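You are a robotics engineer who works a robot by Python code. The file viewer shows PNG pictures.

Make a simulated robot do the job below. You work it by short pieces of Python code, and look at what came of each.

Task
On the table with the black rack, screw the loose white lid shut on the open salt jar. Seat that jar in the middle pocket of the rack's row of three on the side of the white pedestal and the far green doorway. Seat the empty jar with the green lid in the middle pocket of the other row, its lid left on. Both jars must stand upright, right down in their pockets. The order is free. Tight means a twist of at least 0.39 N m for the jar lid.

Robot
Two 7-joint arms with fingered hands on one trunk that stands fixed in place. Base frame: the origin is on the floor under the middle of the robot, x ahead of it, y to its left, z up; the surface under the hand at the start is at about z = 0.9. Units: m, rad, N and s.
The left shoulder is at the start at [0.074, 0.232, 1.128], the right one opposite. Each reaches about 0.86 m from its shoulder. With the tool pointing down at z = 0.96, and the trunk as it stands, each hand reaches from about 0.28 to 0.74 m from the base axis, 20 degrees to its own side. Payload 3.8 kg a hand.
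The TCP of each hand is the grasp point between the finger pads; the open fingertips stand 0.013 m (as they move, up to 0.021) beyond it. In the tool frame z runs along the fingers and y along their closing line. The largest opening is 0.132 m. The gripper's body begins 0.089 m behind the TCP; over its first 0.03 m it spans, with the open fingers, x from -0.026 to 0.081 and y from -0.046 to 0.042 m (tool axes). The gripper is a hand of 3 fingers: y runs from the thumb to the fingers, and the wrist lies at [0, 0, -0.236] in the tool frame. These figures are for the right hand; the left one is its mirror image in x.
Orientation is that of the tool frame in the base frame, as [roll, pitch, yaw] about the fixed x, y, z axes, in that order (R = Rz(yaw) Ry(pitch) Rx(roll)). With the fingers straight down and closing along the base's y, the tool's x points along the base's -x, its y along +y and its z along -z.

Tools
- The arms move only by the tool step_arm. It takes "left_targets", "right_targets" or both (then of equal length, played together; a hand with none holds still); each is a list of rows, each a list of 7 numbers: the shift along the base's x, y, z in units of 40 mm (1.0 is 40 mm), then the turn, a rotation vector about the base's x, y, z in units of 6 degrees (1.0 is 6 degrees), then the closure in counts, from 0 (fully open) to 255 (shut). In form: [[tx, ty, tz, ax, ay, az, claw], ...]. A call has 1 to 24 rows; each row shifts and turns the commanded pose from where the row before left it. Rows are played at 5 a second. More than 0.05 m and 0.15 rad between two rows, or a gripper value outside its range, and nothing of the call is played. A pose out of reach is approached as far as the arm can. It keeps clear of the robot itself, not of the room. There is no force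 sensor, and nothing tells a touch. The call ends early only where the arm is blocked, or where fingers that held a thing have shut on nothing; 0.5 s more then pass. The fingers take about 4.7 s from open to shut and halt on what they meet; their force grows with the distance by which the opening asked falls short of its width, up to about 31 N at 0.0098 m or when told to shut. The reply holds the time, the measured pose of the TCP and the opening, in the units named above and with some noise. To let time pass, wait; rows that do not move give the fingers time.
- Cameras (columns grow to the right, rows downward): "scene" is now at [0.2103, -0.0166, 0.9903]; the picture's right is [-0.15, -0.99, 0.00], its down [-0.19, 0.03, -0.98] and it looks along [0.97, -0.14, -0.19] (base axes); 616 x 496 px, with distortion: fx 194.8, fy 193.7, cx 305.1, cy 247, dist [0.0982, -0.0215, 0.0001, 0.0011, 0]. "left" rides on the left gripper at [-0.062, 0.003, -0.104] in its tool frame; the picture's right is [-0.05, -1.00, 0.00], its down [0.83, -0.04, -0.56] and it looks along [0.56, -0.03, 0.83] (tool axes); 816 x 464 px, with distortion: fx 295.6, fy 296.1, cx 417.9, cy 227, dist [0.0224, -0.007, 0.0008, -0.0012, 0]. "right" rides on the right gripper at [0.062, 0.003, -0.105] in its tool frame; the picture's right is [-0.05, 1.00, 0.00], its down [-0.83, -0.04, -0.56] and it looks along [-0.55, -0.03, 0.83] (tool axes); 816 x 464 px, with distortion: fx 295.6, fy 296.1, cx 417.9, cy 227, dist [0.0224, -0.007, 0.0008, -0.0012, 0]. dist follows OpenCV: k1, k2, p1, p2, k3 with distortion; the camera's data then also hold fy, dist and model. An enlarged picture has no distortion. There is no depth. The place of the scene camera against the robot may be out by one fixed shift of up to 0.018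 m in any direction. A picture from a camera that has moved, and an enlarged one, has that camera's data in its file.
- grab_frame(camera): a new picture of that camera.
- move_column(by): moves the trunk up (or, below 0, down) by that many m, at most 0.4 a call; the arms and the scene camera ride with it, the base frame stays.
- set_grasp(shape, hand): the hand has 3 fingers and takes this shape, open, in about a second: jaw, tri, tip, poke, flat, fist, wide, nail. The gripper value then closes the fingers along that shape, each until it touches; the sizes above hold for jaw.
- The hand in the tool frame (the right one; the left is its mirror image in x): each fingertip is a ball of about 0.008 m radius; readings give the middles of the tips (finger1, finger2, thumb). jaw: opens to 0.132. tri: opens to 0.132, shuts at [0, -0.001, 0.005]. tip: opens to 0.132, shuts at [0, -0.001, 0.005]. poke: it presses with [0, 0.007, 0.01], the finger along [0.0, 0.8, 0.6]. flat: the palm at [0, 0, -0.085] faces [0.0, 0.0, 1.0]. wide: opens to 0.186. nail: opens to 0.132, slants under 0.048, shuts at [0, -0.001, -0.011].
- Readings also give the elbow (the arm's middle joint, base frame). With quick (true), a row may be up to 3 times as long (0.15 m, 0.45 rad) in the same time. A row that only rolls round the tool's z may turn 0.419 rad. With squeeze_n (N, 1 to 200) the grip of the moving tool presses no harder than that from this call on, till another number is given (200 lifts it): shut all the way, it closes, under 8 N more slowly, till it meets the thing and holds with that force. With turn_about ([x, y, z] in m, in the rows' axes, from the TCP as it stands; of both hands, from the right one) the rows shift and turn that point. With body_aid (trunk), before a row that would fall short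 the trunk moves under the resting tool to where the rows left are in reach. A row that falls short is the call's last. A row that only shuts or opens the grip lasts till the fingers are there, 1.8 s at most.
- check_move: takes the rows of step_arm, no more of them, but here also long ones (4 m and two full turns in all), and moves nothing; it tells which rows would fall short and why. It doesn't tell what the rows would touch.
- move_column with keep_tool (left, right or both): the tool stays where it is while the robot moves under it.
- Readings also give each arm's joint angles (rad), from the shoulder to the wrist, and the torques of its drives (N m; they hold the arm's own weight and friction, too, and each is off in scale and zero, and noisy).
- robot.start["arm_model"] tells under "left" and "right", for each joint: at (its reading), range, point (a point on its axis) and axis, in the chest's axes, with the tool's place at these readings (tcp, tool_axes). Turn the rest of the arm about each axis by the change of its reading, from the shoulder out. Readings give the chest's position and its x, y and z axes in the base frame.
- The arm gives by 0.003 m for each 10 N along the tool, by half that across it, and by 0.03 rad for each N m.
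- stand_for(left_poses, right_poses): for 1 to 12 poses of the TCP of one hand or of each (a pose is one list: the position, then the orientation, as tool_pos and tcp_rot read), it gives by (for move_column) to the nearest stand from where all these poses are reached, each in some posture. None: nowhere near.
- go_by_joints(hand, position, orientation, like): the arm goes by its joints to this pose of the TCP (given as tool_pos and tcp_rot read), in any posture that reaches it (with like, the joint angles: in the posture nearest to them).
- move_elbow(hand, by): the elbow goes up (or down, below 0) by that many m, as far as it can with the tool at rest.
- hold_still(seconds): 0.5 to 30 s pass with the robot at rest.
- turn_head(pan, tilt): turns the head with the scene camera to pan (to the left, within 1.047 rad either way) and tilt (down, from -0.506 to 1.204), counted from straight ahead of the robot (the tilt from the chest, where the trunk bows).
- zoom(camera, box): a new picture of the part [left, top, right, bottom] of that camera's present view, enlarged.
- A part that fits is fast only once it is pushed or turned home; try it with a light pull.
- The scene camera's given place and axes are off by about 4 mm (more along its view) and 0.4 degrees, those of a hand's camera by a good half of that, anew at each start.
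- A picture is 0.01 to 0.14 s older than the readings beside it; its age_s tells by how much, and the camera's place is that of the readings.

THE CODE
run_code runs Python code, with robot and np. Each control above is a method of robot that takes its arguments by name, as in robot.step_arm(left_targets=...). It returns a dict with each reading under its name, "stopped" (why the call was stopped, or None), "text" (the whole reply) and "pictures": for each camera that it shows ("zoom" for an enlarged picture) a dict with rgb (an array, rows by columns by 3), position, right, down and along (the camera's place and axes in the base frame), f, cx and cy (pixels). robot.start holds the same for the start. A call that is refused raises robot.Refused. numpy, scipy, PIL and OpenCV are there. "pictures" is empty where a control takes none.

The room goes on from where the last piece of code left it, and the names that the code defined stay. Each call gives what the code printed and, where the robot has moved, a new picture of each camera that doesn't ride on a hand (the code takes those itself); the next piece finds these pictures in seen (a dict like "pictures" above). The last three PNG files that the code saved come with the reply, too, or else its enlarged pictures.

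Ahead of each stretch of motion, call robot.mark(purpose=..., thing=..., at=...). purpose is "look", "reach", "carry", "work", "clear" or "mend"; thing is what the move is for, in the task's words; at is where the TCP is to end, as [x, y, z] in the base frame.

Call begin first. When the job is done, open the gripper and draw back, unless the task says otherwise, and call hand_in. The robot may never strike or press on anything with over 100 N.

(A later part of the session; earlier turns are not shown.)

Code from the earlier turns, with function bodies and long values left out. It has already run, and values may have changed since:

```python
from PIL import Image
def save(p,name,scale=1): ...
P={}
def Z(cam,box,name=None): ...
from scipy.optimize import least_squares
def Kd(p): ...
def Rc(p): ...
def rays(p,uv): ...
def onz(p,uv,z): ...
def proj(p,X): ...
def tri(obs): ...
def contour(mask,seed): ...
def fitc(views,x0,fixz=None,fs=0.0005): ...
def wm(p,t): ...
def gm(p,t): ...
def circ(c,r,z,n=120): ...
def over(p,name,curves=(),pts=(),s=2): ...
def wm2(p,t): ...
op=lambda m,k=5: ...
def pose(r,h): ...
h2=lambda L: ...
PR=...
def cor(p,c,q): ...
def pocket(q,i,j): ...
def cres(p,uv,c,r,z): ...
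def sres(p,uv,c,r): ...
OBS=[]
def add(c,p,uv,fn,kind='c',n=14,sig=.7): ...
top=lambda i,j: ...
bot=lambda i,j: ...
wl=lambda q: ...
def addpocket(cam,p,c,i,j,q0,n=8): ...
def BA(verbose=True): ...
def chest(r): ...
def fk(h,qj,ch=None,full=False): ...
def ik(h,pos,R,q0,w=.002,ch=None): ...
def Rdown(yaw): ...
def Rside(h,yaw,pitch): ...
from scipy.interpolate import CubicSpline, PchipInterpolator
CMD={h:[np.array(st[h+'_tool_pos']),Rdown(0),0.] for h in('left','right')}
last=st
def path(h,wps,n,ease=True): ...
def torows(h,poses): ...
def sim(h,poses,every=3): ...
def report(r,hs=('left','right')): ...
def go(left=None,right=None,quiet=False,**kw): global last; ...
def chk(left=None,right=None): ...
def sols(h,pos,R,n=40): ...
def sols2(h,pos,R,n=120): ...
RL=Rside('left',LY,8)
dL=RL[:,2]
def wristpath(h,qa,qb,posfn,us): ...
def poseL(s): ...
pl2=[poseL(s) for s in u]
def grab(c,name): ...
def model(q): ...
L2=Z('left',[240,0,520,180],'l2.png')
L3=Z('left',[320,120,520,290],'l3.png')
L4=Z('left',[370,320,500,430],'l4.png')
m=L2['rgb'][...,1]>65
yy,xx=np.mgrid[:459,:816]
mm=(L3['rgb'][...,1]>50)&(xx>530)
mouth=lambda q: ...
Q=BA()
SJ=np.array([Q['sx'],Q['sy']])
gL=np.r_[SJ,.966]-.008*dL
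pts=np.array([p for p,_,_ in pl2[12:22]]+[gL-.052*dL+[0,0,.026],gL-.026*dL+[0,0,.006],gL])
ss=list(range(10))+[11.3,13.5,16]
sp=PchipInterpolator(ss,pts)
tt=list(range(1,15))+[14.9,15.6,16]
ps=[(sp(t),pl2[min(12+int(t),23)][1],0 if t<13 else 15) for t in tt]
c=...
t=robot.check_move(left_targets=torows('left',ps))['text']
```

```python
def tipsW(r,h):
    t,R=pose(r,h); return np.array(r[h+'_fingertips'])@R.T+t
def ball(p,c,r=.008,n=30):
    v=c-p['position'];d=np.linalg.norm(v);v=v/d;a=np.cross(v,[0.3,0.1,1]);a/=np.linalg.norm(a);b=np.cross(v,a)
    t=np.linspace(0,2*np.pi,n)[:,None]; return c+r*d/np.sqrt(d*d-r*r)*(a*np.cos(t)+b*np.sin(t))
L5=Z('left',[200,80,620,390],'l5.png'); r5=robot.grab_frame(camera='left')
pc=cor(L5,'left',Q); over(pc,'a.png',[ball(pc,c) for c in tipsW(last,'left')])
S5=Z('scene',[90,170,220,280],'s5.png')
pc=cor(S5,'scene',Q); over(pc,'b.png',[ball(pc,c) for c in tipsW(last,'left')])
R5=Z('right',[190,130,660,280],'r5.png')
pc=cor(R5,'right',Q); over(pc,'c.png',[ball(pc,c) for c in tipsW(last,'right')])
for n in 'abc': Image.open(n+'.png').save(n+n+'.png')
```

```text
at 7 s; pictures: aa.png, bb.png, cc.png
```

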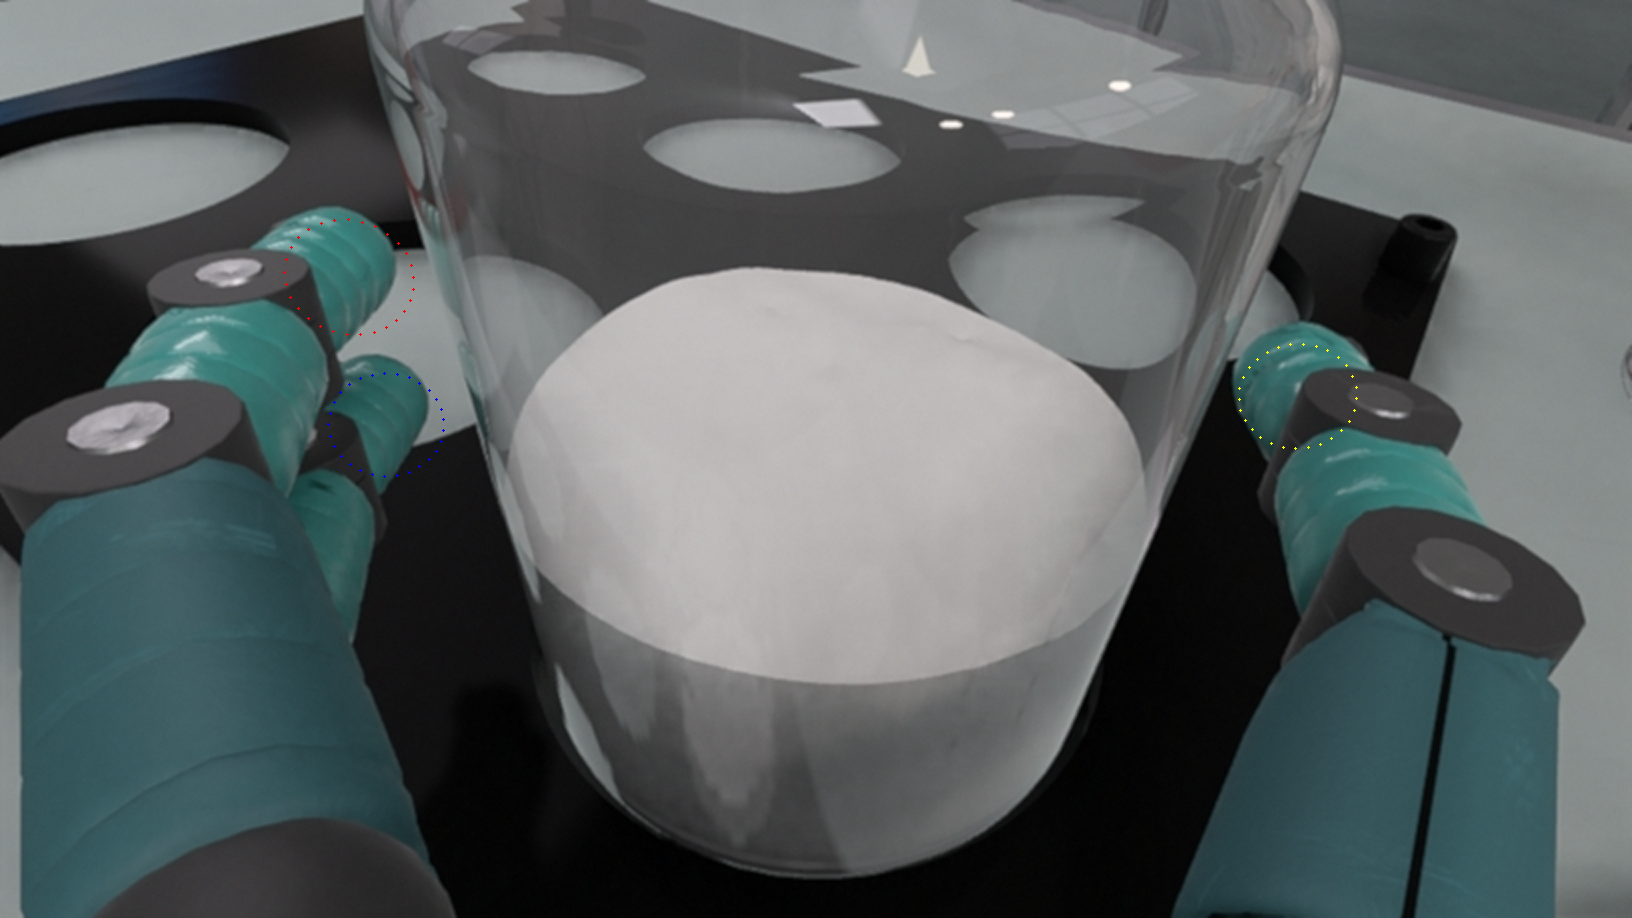

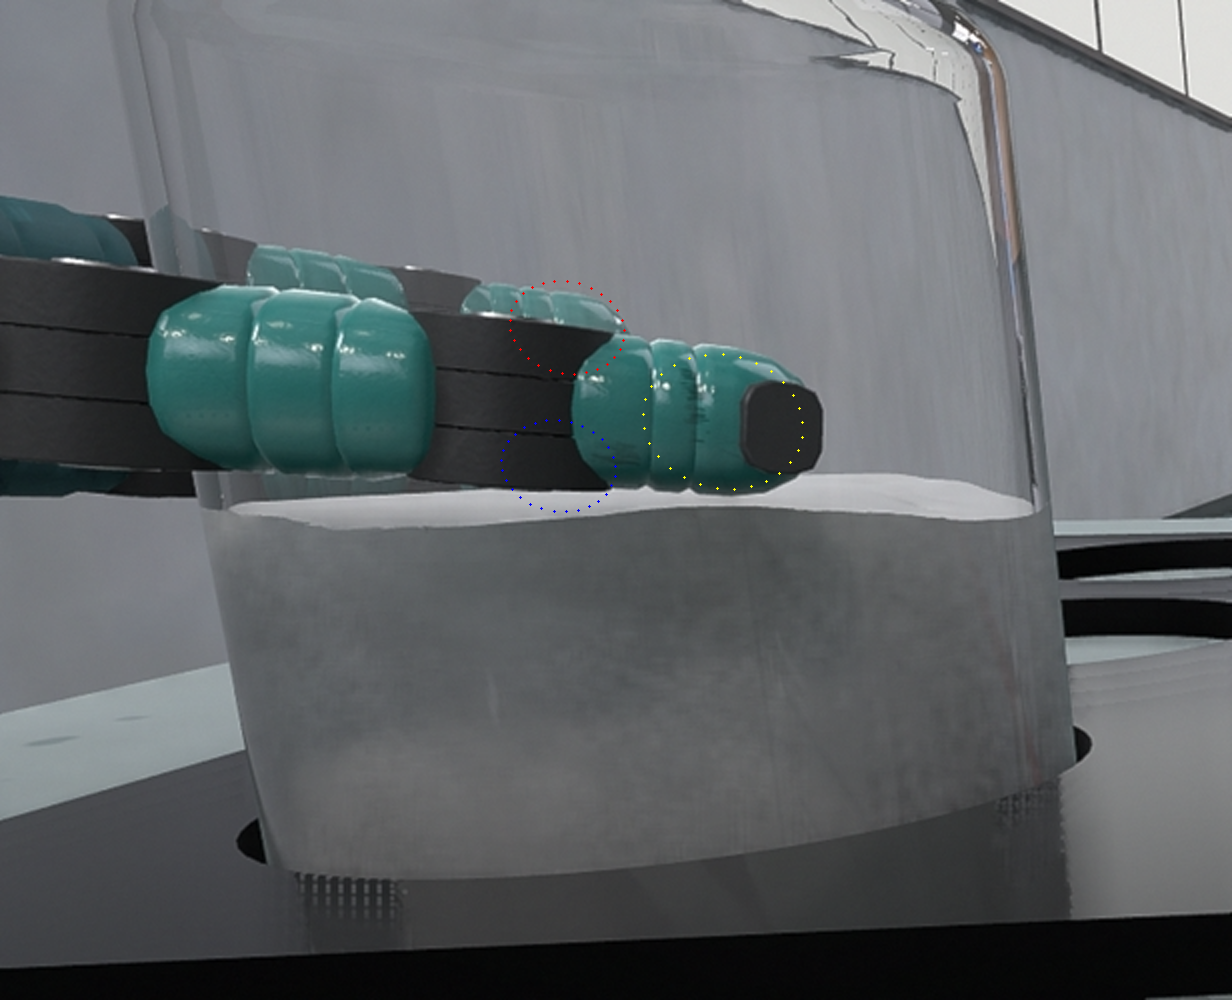

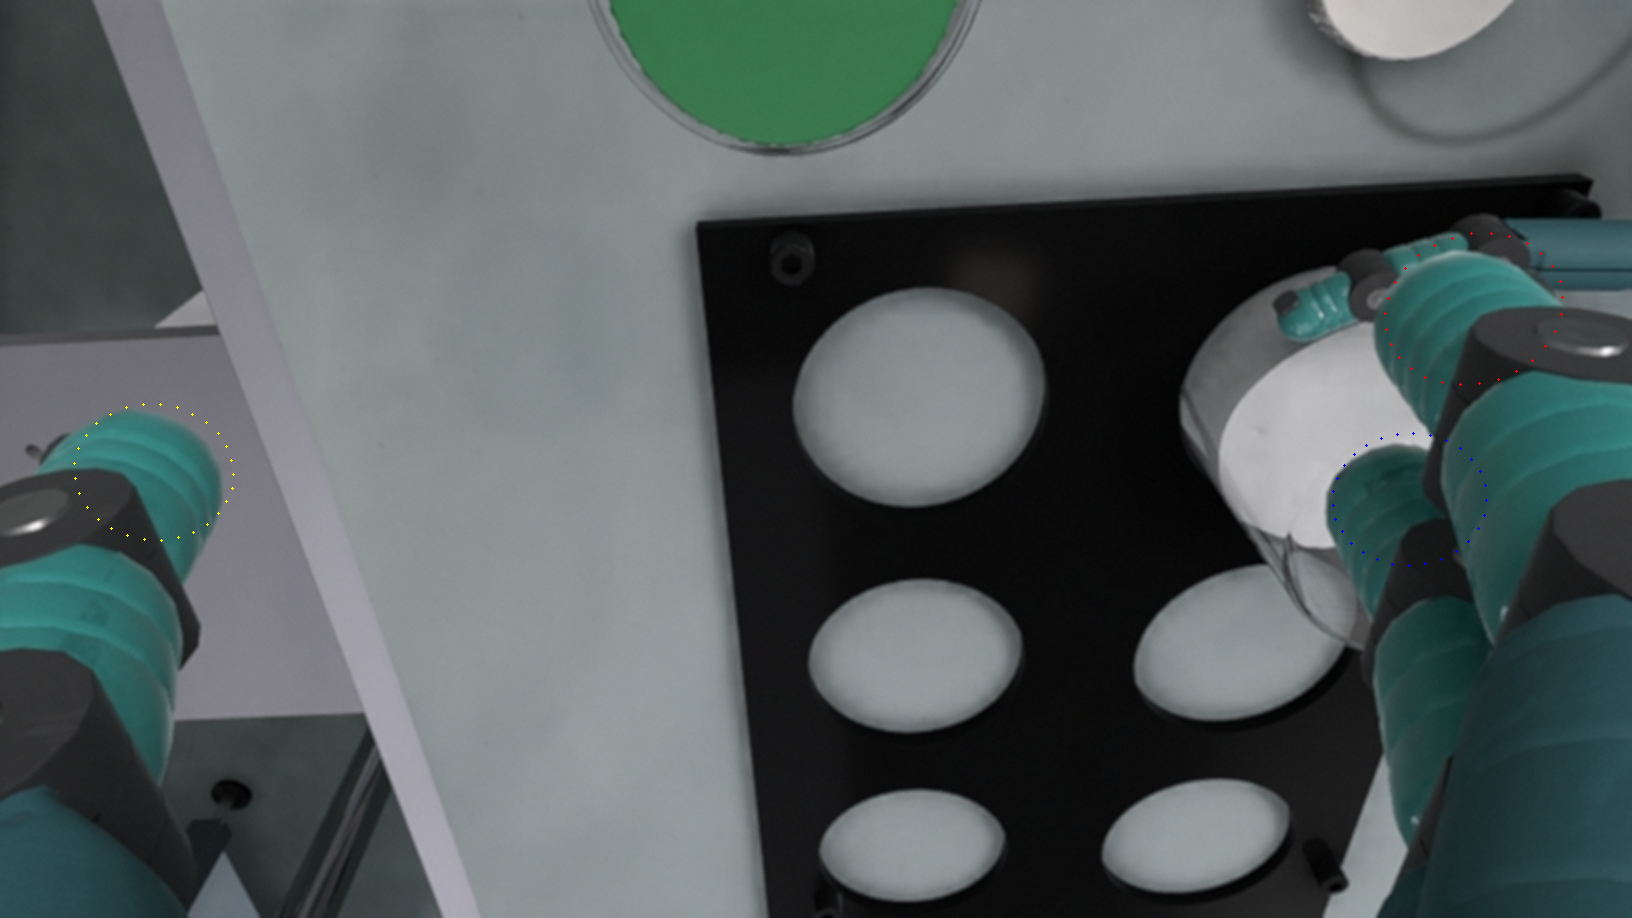

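```python
def bres(p,uv,c,r):
    v=rays(p,uv); d=c-p['position']; return (np.linalg.norm(np.cross(v,d),axis=1)-r)/np.linalg.norm(d)*p['f']
def BA(verbose=True):
    keys=list(PR); x0=np.array([PR[k][0] for k in keys],float); sg=np.array([PR[k][1] for k in keys])
    def parts(x):
        q=dict(zip(keys,x0+x*sg)); out=[]
        for c,p,uv,fn,kind,sig in OBS:
            pc=cor(p,c,q)
            if kind=='p': out.append((proj(pc,fn(q))-uv).ravel()/sig)
            else: out.append({'c':cres,'s':sres,'b':bres}[kind](pc,uv,*fn(q))/sig)
        return out
    xi=np.array([(Q.get(k,PR[k][0])-PR[k][0])/PR[k][1] for k in keys])
    s=least_squares(lambda x:np.concatenate(parts(x)+[x]),xi,loss='soft_l1',f_scale=2)
    q=dict(zip(keys,x0+s.x*sg)); sd=np.sqrt(np.diag(np.linalg.inv(s.jac.T@s.jac)))*sg
    if verbose:
        print('; '.join('%s %.4f(%.1f)'%(k,q[k],e*1e3) for k,e in zip(keys,sd)))
        print([round(float(np.sqrt(np.mean(r**2))),1) for r in parts(s.x)])
    return q
PR['br']=(.008,.0005)
bl=lambda c:(lambda q:(c,q['br']))
TL=tipsW(last,'left');TR=tipsW(last,'right')
add('left',L5,h2([(335,207),(380,229),(396,266)]),bl(TL[0]),'b',sig=3)
add('left',L5,h2([(375,354),(415,373),(428,405)]),bl(TL[1]),'b',sig=3)
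add('left',L5,h2([(1300,321),(1252,342),(1233,382)]),bl(TL[2]),'b',sig=3)
add('right',R5,h2([(1460,251),(1400,277),(1375,325)]),bl(TR[0]),'b',sig=3)
add('right',R5,h2([(1400,445),(1347,463),(1326,505)]),bl(TR[1]),'b',sig=3)
add('right',R5,h2([(135,410),(200,438),(221,485)]),bl(TR[2]),'b',sig=3)
add('scene',S5,h2([(725,345),(730,494)]),bl(TL[2]),'b',sig=3)
add('left',L5,h2([(400,160),(460,355),(520,575),(1300,190),(1230,350),(1130,595)]),lambda q:((q['sx'],q['sy']),q['sR']),'s',sig=1.5)
addpocket('left',P['left2'],contour(P['left2']['rgb'][...,1]>110,(165,140)),1,1,Q)
Q=BA(); print([pocket(Q,i,j) for i,j in((-1,1),(0,0),(0,1))])
SJ=np.array([Q['sx'],Q['sy']]); t,R=pose(last,'left'); print('jar in tool',R.T@(np.r_[SJ,.966]-t))
```

```text
zt 0.9016(0.4); th 0.0097(0.2); px 0.6515(0.4); py -0.0371(0.5); dx 0.1439(0.2); dy 0.1636(0.2); yaw 0.0003(1.0); pr 0.0540(0.1); wx 0.3398(0.4); wy 0.1284(0.4); wr 0.0373(0.1); wh 0.0152(0.2); wR 0.0382(0.4); gx 0.3226(0.3); gy -0.0835(0.4); gr 0.0374(0.1); gR 0.0379(0.1); gz 1.0644(0.5); sx 0.5073(0.3); sy 0.1266(0.5); sr 0.0321(0.1); sz 1.0610(0.4); sR 0.0514(0.1); gB 0.0512(0.2); scenet0 0.0053(0.5); scener0 0.0011(0.6); scenet1 0.0124(0.4); scener1 0.0070(1.3); scenet2 0.0046(0.4); scener2 -0.0009(0.9); leftt0 0.0025(0.4); leftr0 -0.0004(0.8); leftt1 0.0026(0.4); leftr1 -0.0026(0.9); leftt2 -0.0050(0.4); leftr2 -0.0011(0.8); rightt0 0.0014(0.5); rightr0 0.0019(0.9); rightt1 -0.0016(0.5); rightr1 0.0055(1.2); rightt2 0.0069(0.4); rightr2 0.0016(1.0); br 0.0083(0.3)
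[0.6, 0.3, 1.0, 0.6, 0.2, 0.4, 0.6, 0.5, 0.4, 0.6, 0.6, 0.6, 0.5, 0.3, 0.4, 1.4, 0.5, 0.5, 0.5, 0.4, 0.3, 0.5, 0.5, 0.3, 0.9, 0.4, 0.1, 0.3, 0.1, 0.4, 0.2, 0.2, 0.3, 0.5, 0.5, 0.3, 0.2, 0.2, 0.7, 2.2, 0.6, 0.2, 0.9, 1.2, 0.7, 0.3, 0.4, 1.5, 1.2, 0.6, 0.6]
[array([0.5076, 0.1265]), array([ 0.6515, -0.0371]), array([0.6514, 0.1266])]
jar in tool [-0.     -0.0021  0.0077]
at 7 s; pictures: none, as the robot has not moved
```

```python
gL=np.r_[SJ,.966]-.0035*dL+.0004*RL[:,1]
p0=CMD['left'][0]
robot.mark(purpose='reach',thing='open salt jar',at=[float(v) for v in gL])
r=go(left=[((p0+gL)/2,RL,26),(gL,RL,37),(gL,RL,50),(gL,RL,90),(gL,RL,90)])
p=grab('left','left3'); over(cor(p,'left',Q),'a1.png',model(Q)+[circ(SJ,Q['sR'],.966)])
S6=Z('scene',[80,110,240,280],'s6.png'); over(cor(S6,'scene',Q),'b1.png',model(Q))
```

```text
t 8.8 stopped None chest [0.0317, -0.0005, 1.1055]
left [0.5056 0.13   0.9663] err mm [-0.1  0.3 -0.2] rot err deg [-0.14 -0.08 -0.13] gap 0.0961 
  tips [[-0.0128, 0.0555, 0.0055], [0.0117, 0.0566, 0.0056], [0.0004, -0.0552, 0.0049]] 
  q [1.986, 1.574, -2.105, 2.225, -1.552, -0.518, -1.726] tau [9.34, 3.22, 5.47, 0.3, 0.02, -1.02, 0.02] el [0.2303, 0.5134, 1.1842]
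at 9 s; pictures: scene, a1.png, s6.png, b1.png
```

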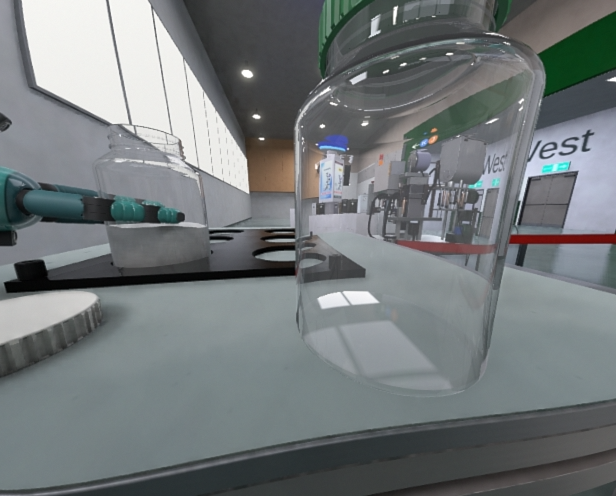

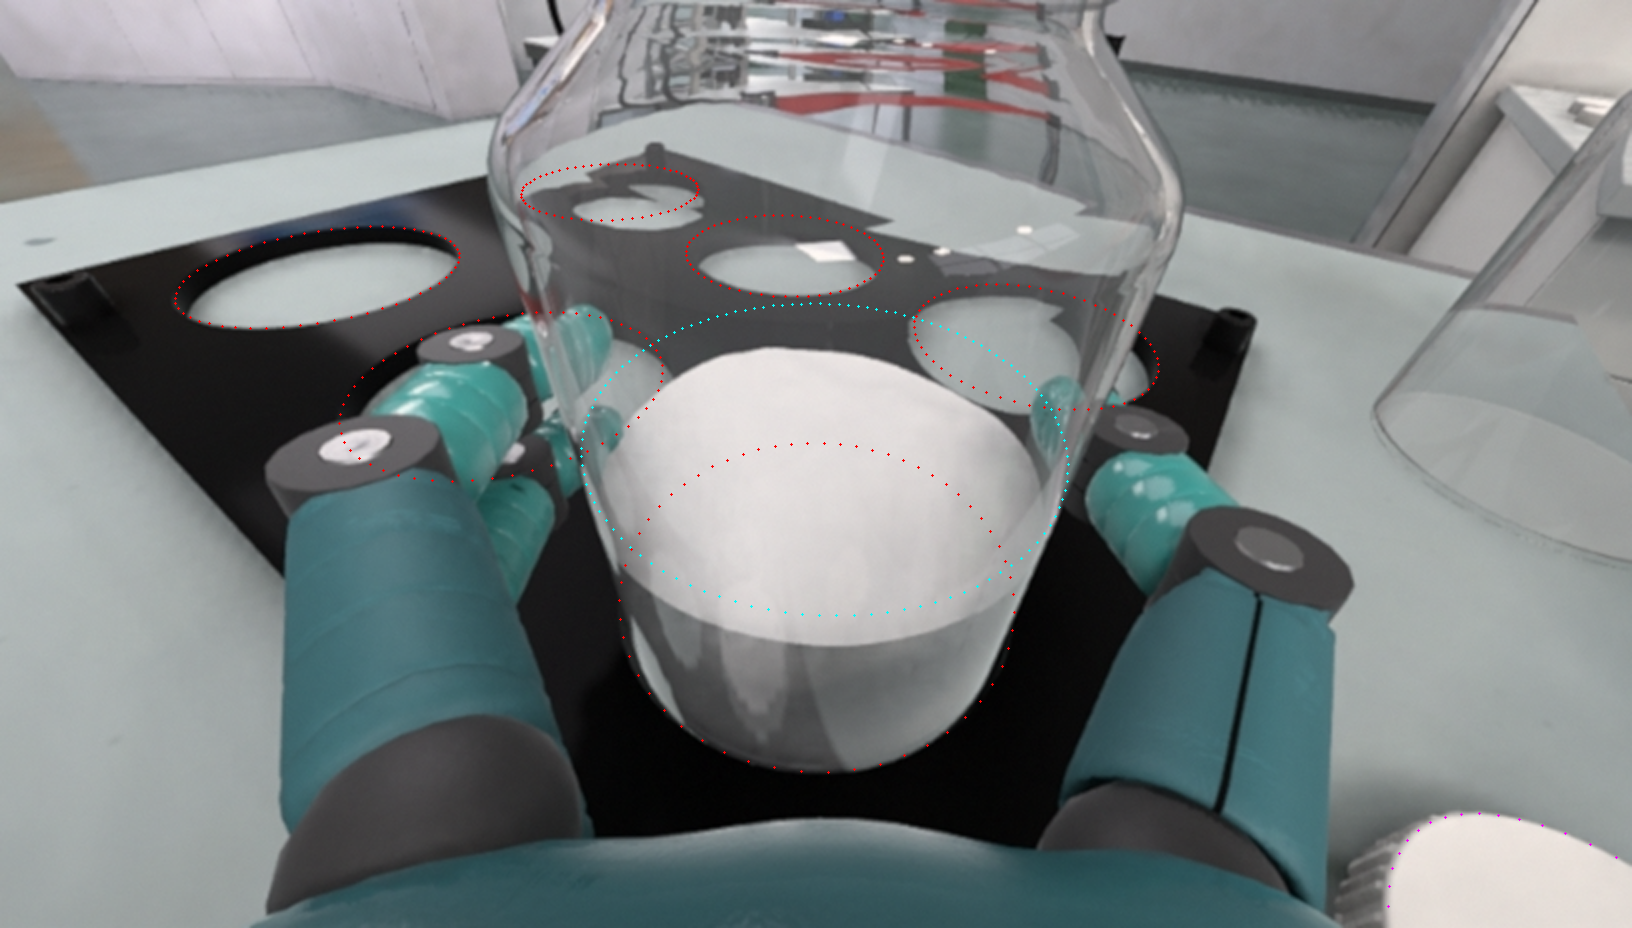

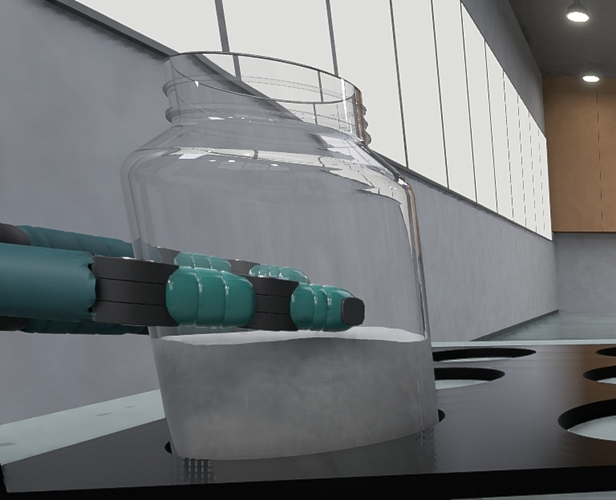

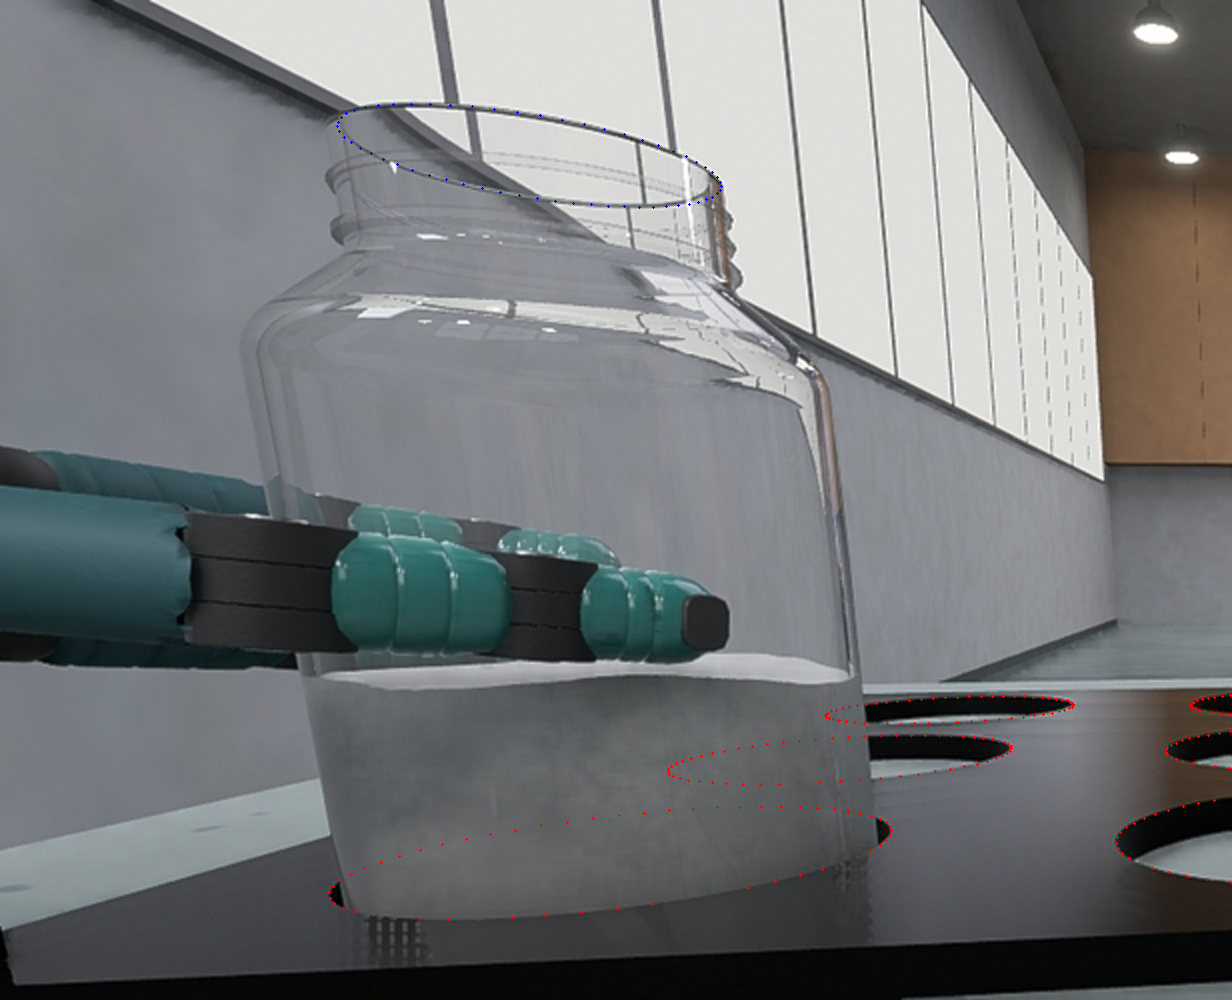

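```python
WL=np.array([Q['wx'],Q['wy']])
ps=path('right',[(.5,[.343,.098,1.105],Rdown(42),45),(.8,[WL[0],WL[1]-.001,1.005],Rdown(55),66),(1,[WL[0],WL[1],.94],Rdown(55),66)],17)
sim('right',ps)
t=robot.check_move(right_targets=torows('right',ps))['text']; print(t)
if t.startswith('every'):
    robot.mark(purpose='reach',thing='loose white lid',at=[float(WL[0]),float(WL[1]),.916])
    r=go(right=ps)
    p=grab('right','right1'); over(cor(p,'right',Q),'a2.png',model(Q))
    S7=Z('scene',[0,200,180,380]); pc=cor(S7,'scene',Q); over(pc,'b2.png',[ball(pc,c) for c in tipsW(last,'right')]+model(Q))
```

```text
right max step 0.029569307271534555 0.11094794816789205
2 [ 0.355 -0.025  1.19 ] [ 2.45  0.82 -1.04  1.66  2.2  -1.95 -0.14] 0.0 el [ 0.34 -0.3   1.3 ] wr [ 0.36 -0.02  1.43]
5 [0.348 0.053 1.151] [ 2.43  0.6  -1.05  1.6   2.1  -1.87 -0.33] 0.0 el [ 0.36 -0.23  1.28] wr [0.35 0.05 1.39]
8 [0.342 0.104 1.094] [ 2.36  0.45 -1.08  1.59  1.98 -1.8  -0.58] 0.0 el [ 0.37 -0.18  1.25] wr [0.34 0.1  1.33]
11 [0.34  0.126 1.02 ] [ 2.25  0.37 -1.16  1.64  1.85 -1.69 -0.69] 0.0 el [ 0.38 -0.17  1.21] wr [0.34 0.13 1.26]
14 [0.34  0.128 0.963] [ 2.17  0.35 -1.23  1.7   1.76 -1.62 -0.7 ] 0.0 el [ 0.39 -0.17  1.18] wr [0.34 0.13 1.2 ]
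16 [0.34  0.128 0.94 ] [ 2.14  0.34 -1.26  1.71  1.72 -1.59 -0.69] 0.0 el [ 0.39 -0.17  1.17] wr [0.34 0.13 1.18]
every row is in reach
right fingertips at the last pose, as now bent (base frame): [[0.273, 0.161, 0.935], [0.287, 0.181, 0.935], [0.402, 0.085, 0.936]]
t 12.6 stopped None chest [0.0318, -0.0005, 1.105]
right [0.3401 0.1285 0.9405] err mm [0.3 0.1 0.5] rot err deg [-0.15  0.08 -0.13] gap 0.0949 
  tips [[0.0117, 0.0569, 0.0049], [-0.0124, 0.0571, 0.0048], [0.0, -0.0581, 0.0041]] 
  q [2.211, 0.363, -1.344, 1.714, 1.792, -1.497, -0.71] tau [10.24, 5.97, 5.34, -0.69, 0.1, 0.05, -0.13] el [0.3847, -0.1673, 1.1917]
at 13 s; pictures: scene, a2.png, b2.png
```

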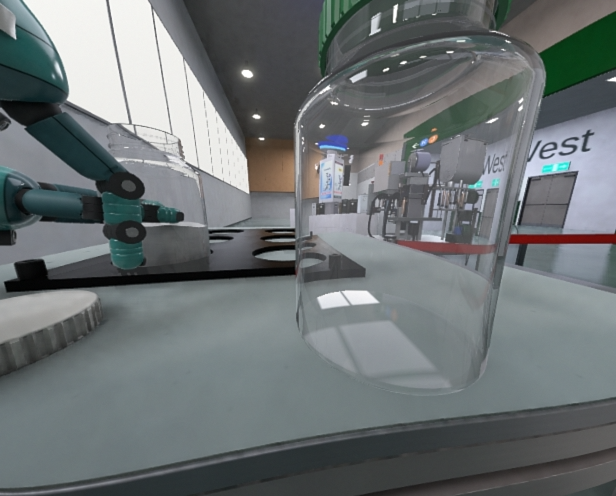

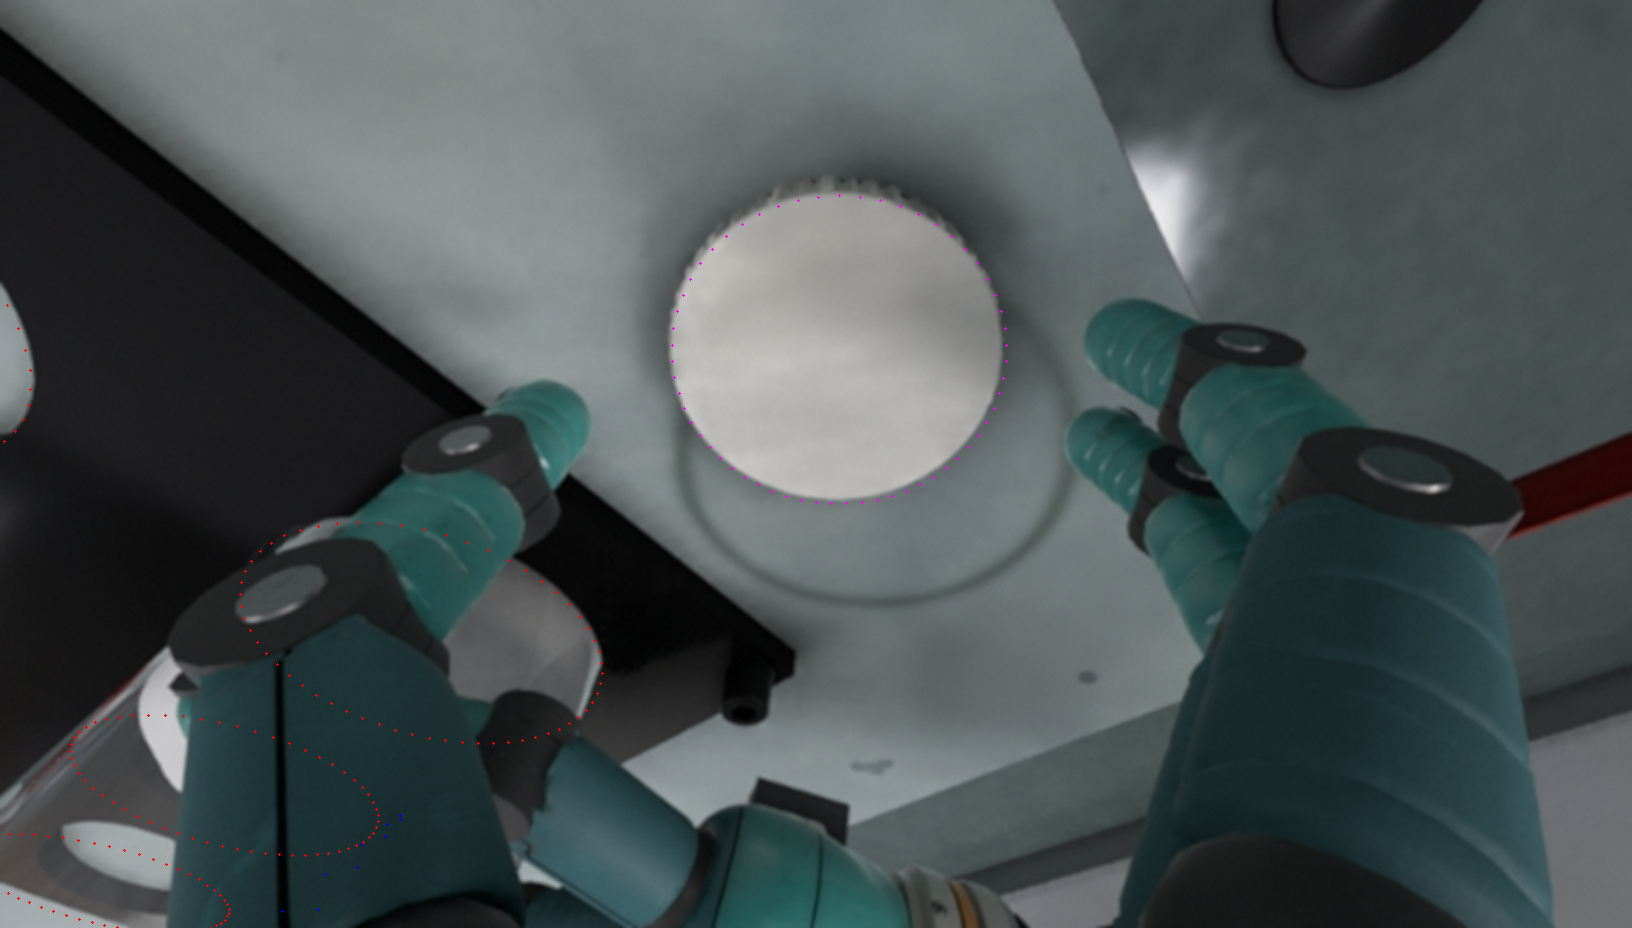

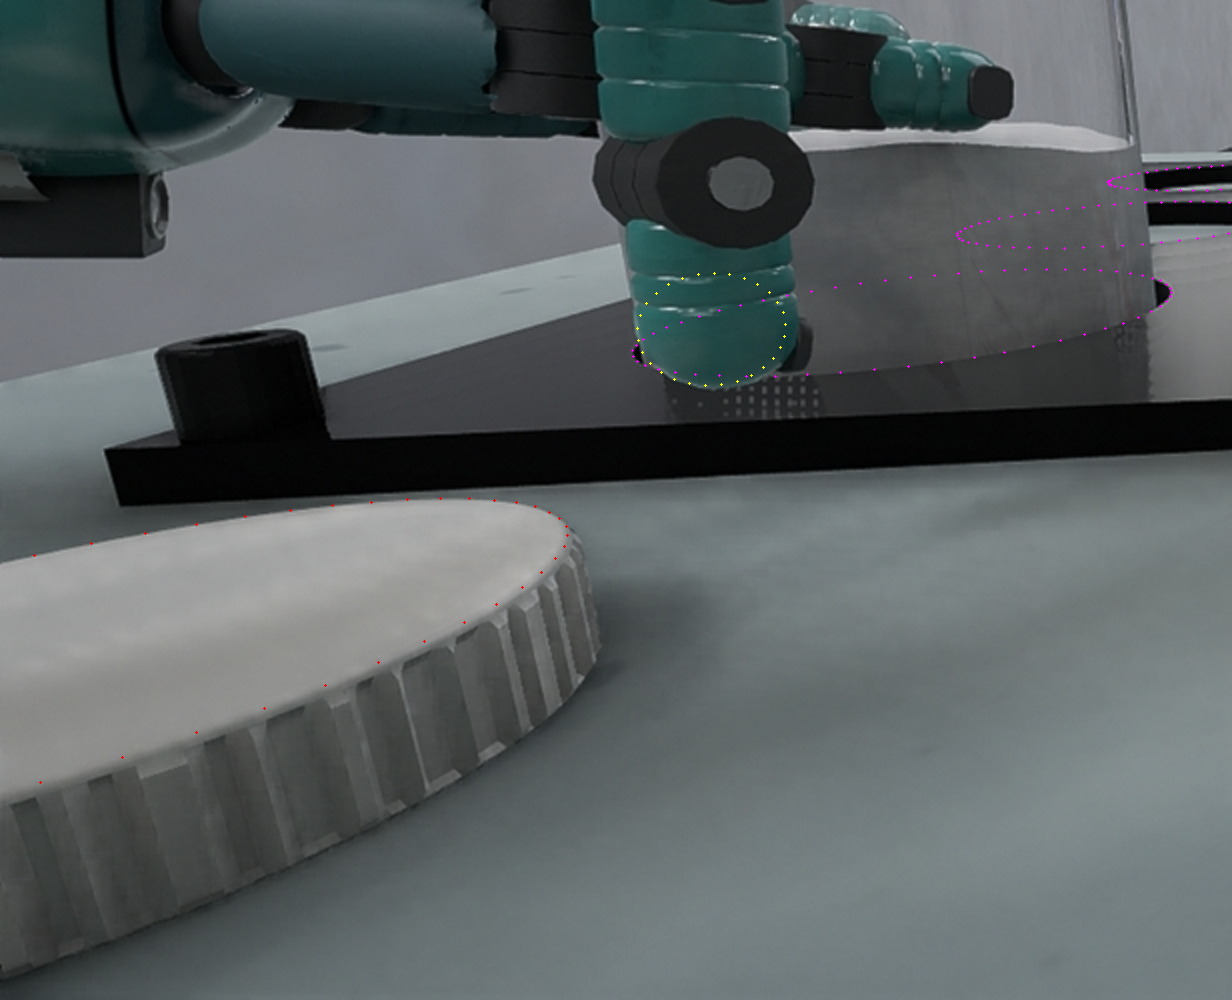

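```python
R6=Z('right',[320,80,520,260],'r6.png')
def edgefit(p,c,r,z,w=.003,sign=-1,n=48,ch=0):
    """strongest radial edge near a model circle"""
    from scipy.ndimage import map_coordinates,gaussian_filter
    im=gaussian_filter(p['rgb'][...,ch].astype(float),1.0) if isinstance(ch,int) else gaussian_filter(ch,1.0); out=[]
    for a in np.linspace(0,2*np.pi,n,endpoint=False):
        rr=np.linspace(r-w,r+w,61); uv=proj(p,np.c_[c[0]+rr*np.cos(a),c[1]+rr*np.sin(a),np.full(61,z)])
        g=sign*np.gradient(map_coordinates(im,[uv[:,1],uv[:,0]],order=1,mode='nearest')); out.append(uv[np.argmax(g)])
    return np.array(out)
e=edgefit(cor(R6,'right',Q),WL,Q['wr'],Q['zt']+Q['wh'])
add('right',R6,e,wl,sig=2)
TR=tipsW(last,'right'); add('scene',S7,h2([(633,335),(712,390),(660,374),(770,371)]),bl(TR[2]),'b',sig=3)
Q=BA(); WL=np.array([Q['wx'],Q['wy']])
over(cor(R6,'right',Q),'a3.png',model(Q),[e])
```

```text
zt 0.9016(0.3); th 0.0097(0.2); px 0.6517(0.4); py -0.0376(0.5); dx 0.1438(0.2); dy 0.1636(0.2); yaw 0.0003(1.0); pr 0.0540(0.1); wx 0.3400(0.3); wy 0.1278(0.3); wr 0.0373(0.1); wh 0.0151(0.2); wR 0.0382(0.4); gx 0.3228(0.3); gy -0.0836(0.3); gr 0.0374(0.1); gR 0.0380(0.1); gz 1.0643(0.4); sx 0.5075(0.3); sy 0.1261(0.4); sr 0.0322(0.1); sz 1.0608(0.3); sR 0.0514(0.1); gB 0.0511(0.2); scenet0 0.0055(0.4); scener0 0.0008(0.6); scenet1 0.0125(0.4); scener1 0.0063(1.2); scenet2 0.0049(0.3); scener2 -0.0006(0.9); leftt0 0.0026(0.4); leftr0 -0.0004(0.7); leftt1 0.0023(0.3); leftr1 -0.0032(0.8); leftt2 -0.0047(0.4); leftr2 -0.0012(0.8); rightt0 0.0019(0.3); rightr0 0.0014(0.7); rightt1 -0.0010(0.4); rightr1 0.0078(0.9); rightt2 0.0065(0.3); rightr2 0.0028(0.9); br 0.0082(0.2)
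[0.7, 0.4, 1.0, 0.6, 0.3, 0.3, 0.4, 0.6, 0.3, 0.8, 0.7, 0.4, 0.6, 0.3, 0.3, 1.3, 0.5, 0.5, 0.5, 0.4, 0.4, 0.5, 0.5, 0.3, 0.9, 0.5, 0.1, 0.2, 0.2, 0.4, 0.2, 0.2, 0.3, 0.5, 0.5, 0.3, 0.2, 0.2, 0.7, 2.1, 0.7, 0.4, 1.3, 1.5, 1.0, 0.6, 0.7, 1.5, 1.2, 0.5, 0.6, 0.7, 0.6]
at 13 s; pictures: r6.png, a3.png
```

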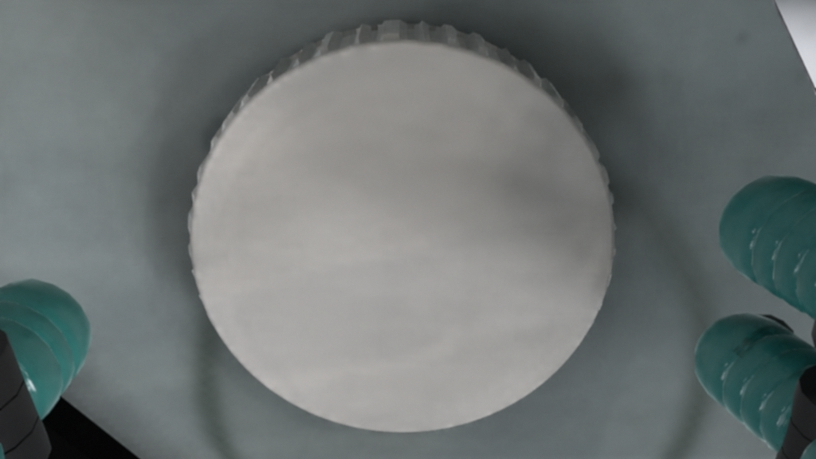

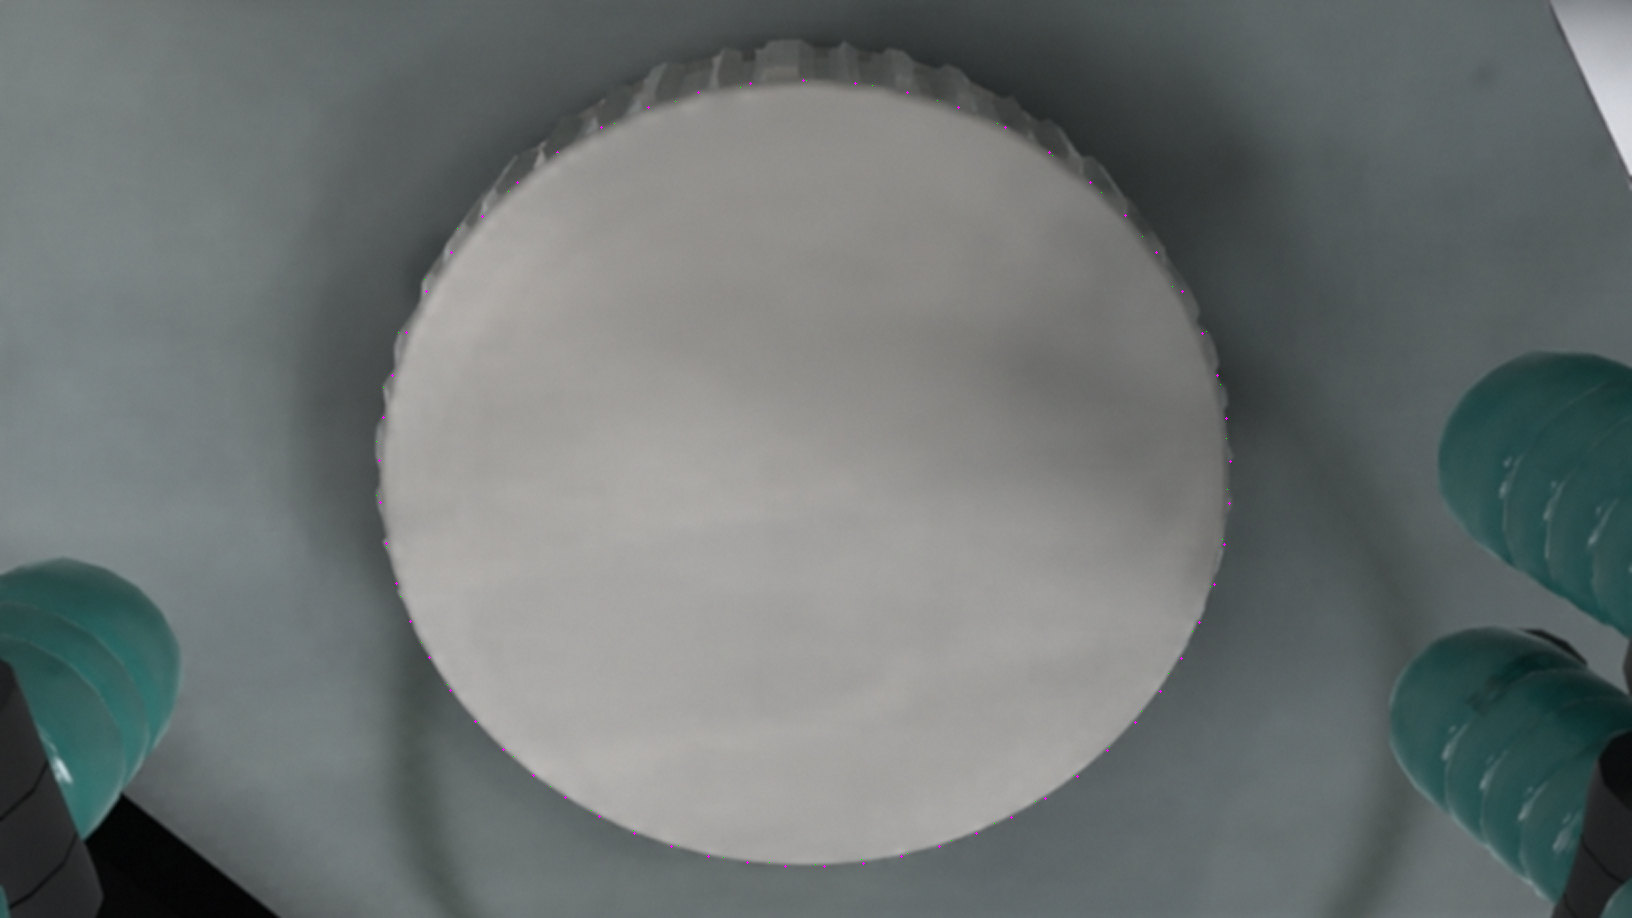

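```python
gW=np.r_[WL,.9158]; R55=Rdown(55)
robot.mark(purpose='reach',thing='loose white lid',at=[float(v) for v in gW])
ps=[(np.r_[WL,z],R55,c) for z,c in((.932,70),(.923,76),(.918,82),(.9158,86),(.9158,140),(.9158,140))]
r=go(right=ps,squeeze_n=22)
R7=Z('right',[270,90,570,310])
def lidfit(p,r,z=None):
    """lid top circle in the tool frame from the right camera: centre, tilt"""
    t,R=pose(r,'right'); pc=cor(p,'right',Q)
    e=edgefit(pc,t[:2],Q['wr'],t[2]+.001,w=.004,n=72)
    v=rays(pc,e)@R; o=R.T@(pc['position']-t)
    def f(x):
        nn=np.array([x[3],x[4],1.]); X=o+v*(((x[:3]-o)@nn)/(v@nn))[:,None]
        return np.r_[np.linalg.norm(X-x[:3],axis=1)-Q['wr'],x[3:]*.002]
    s=least_squares(f,[0,0,-.001,0,0],loss='cauchy',f_scale=.0002,x_scale=[1,1,1,20,20])
    return s.x,e
x,e=lidfit(R7,last); print('lid in tool',x)
over(cor(R7,'right',Q),'a4.png',model(Q),[e])
S8=Z('scene',[0,200,180,380]); pc=cor(S8,'scene',Q); over(pc,'b4.png',model(Q))
```

```text
t 14.8 stopped None chest [0.0318, -0.0004, 1.105]
right [0.3412 0.127  0.9161] err mm [ 1.2 -0.8  0.3] rot err deg [-0.15  0.08 -0.13] gap 0.0663 
  tips [[0.0119, 0.042, 0.0051], [-0.012, 0.0427, 0.0046], [-0.0004, -0.0421, 0.0045]] 
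  q [2.173, 0.353, -1.375, 1.726, 1.747, -1.47, -0.7] tau [10.74, 6.28, 5.57, -0.77, 0.11, -0.01, -0.12] el [0.39, -0.1634, 1.1763]
lid in tool [ 0.0004  0.0008 -0.0009  0.0023  0.0052]
at 15 s; pictures: scene, a4.png, b4.png
```

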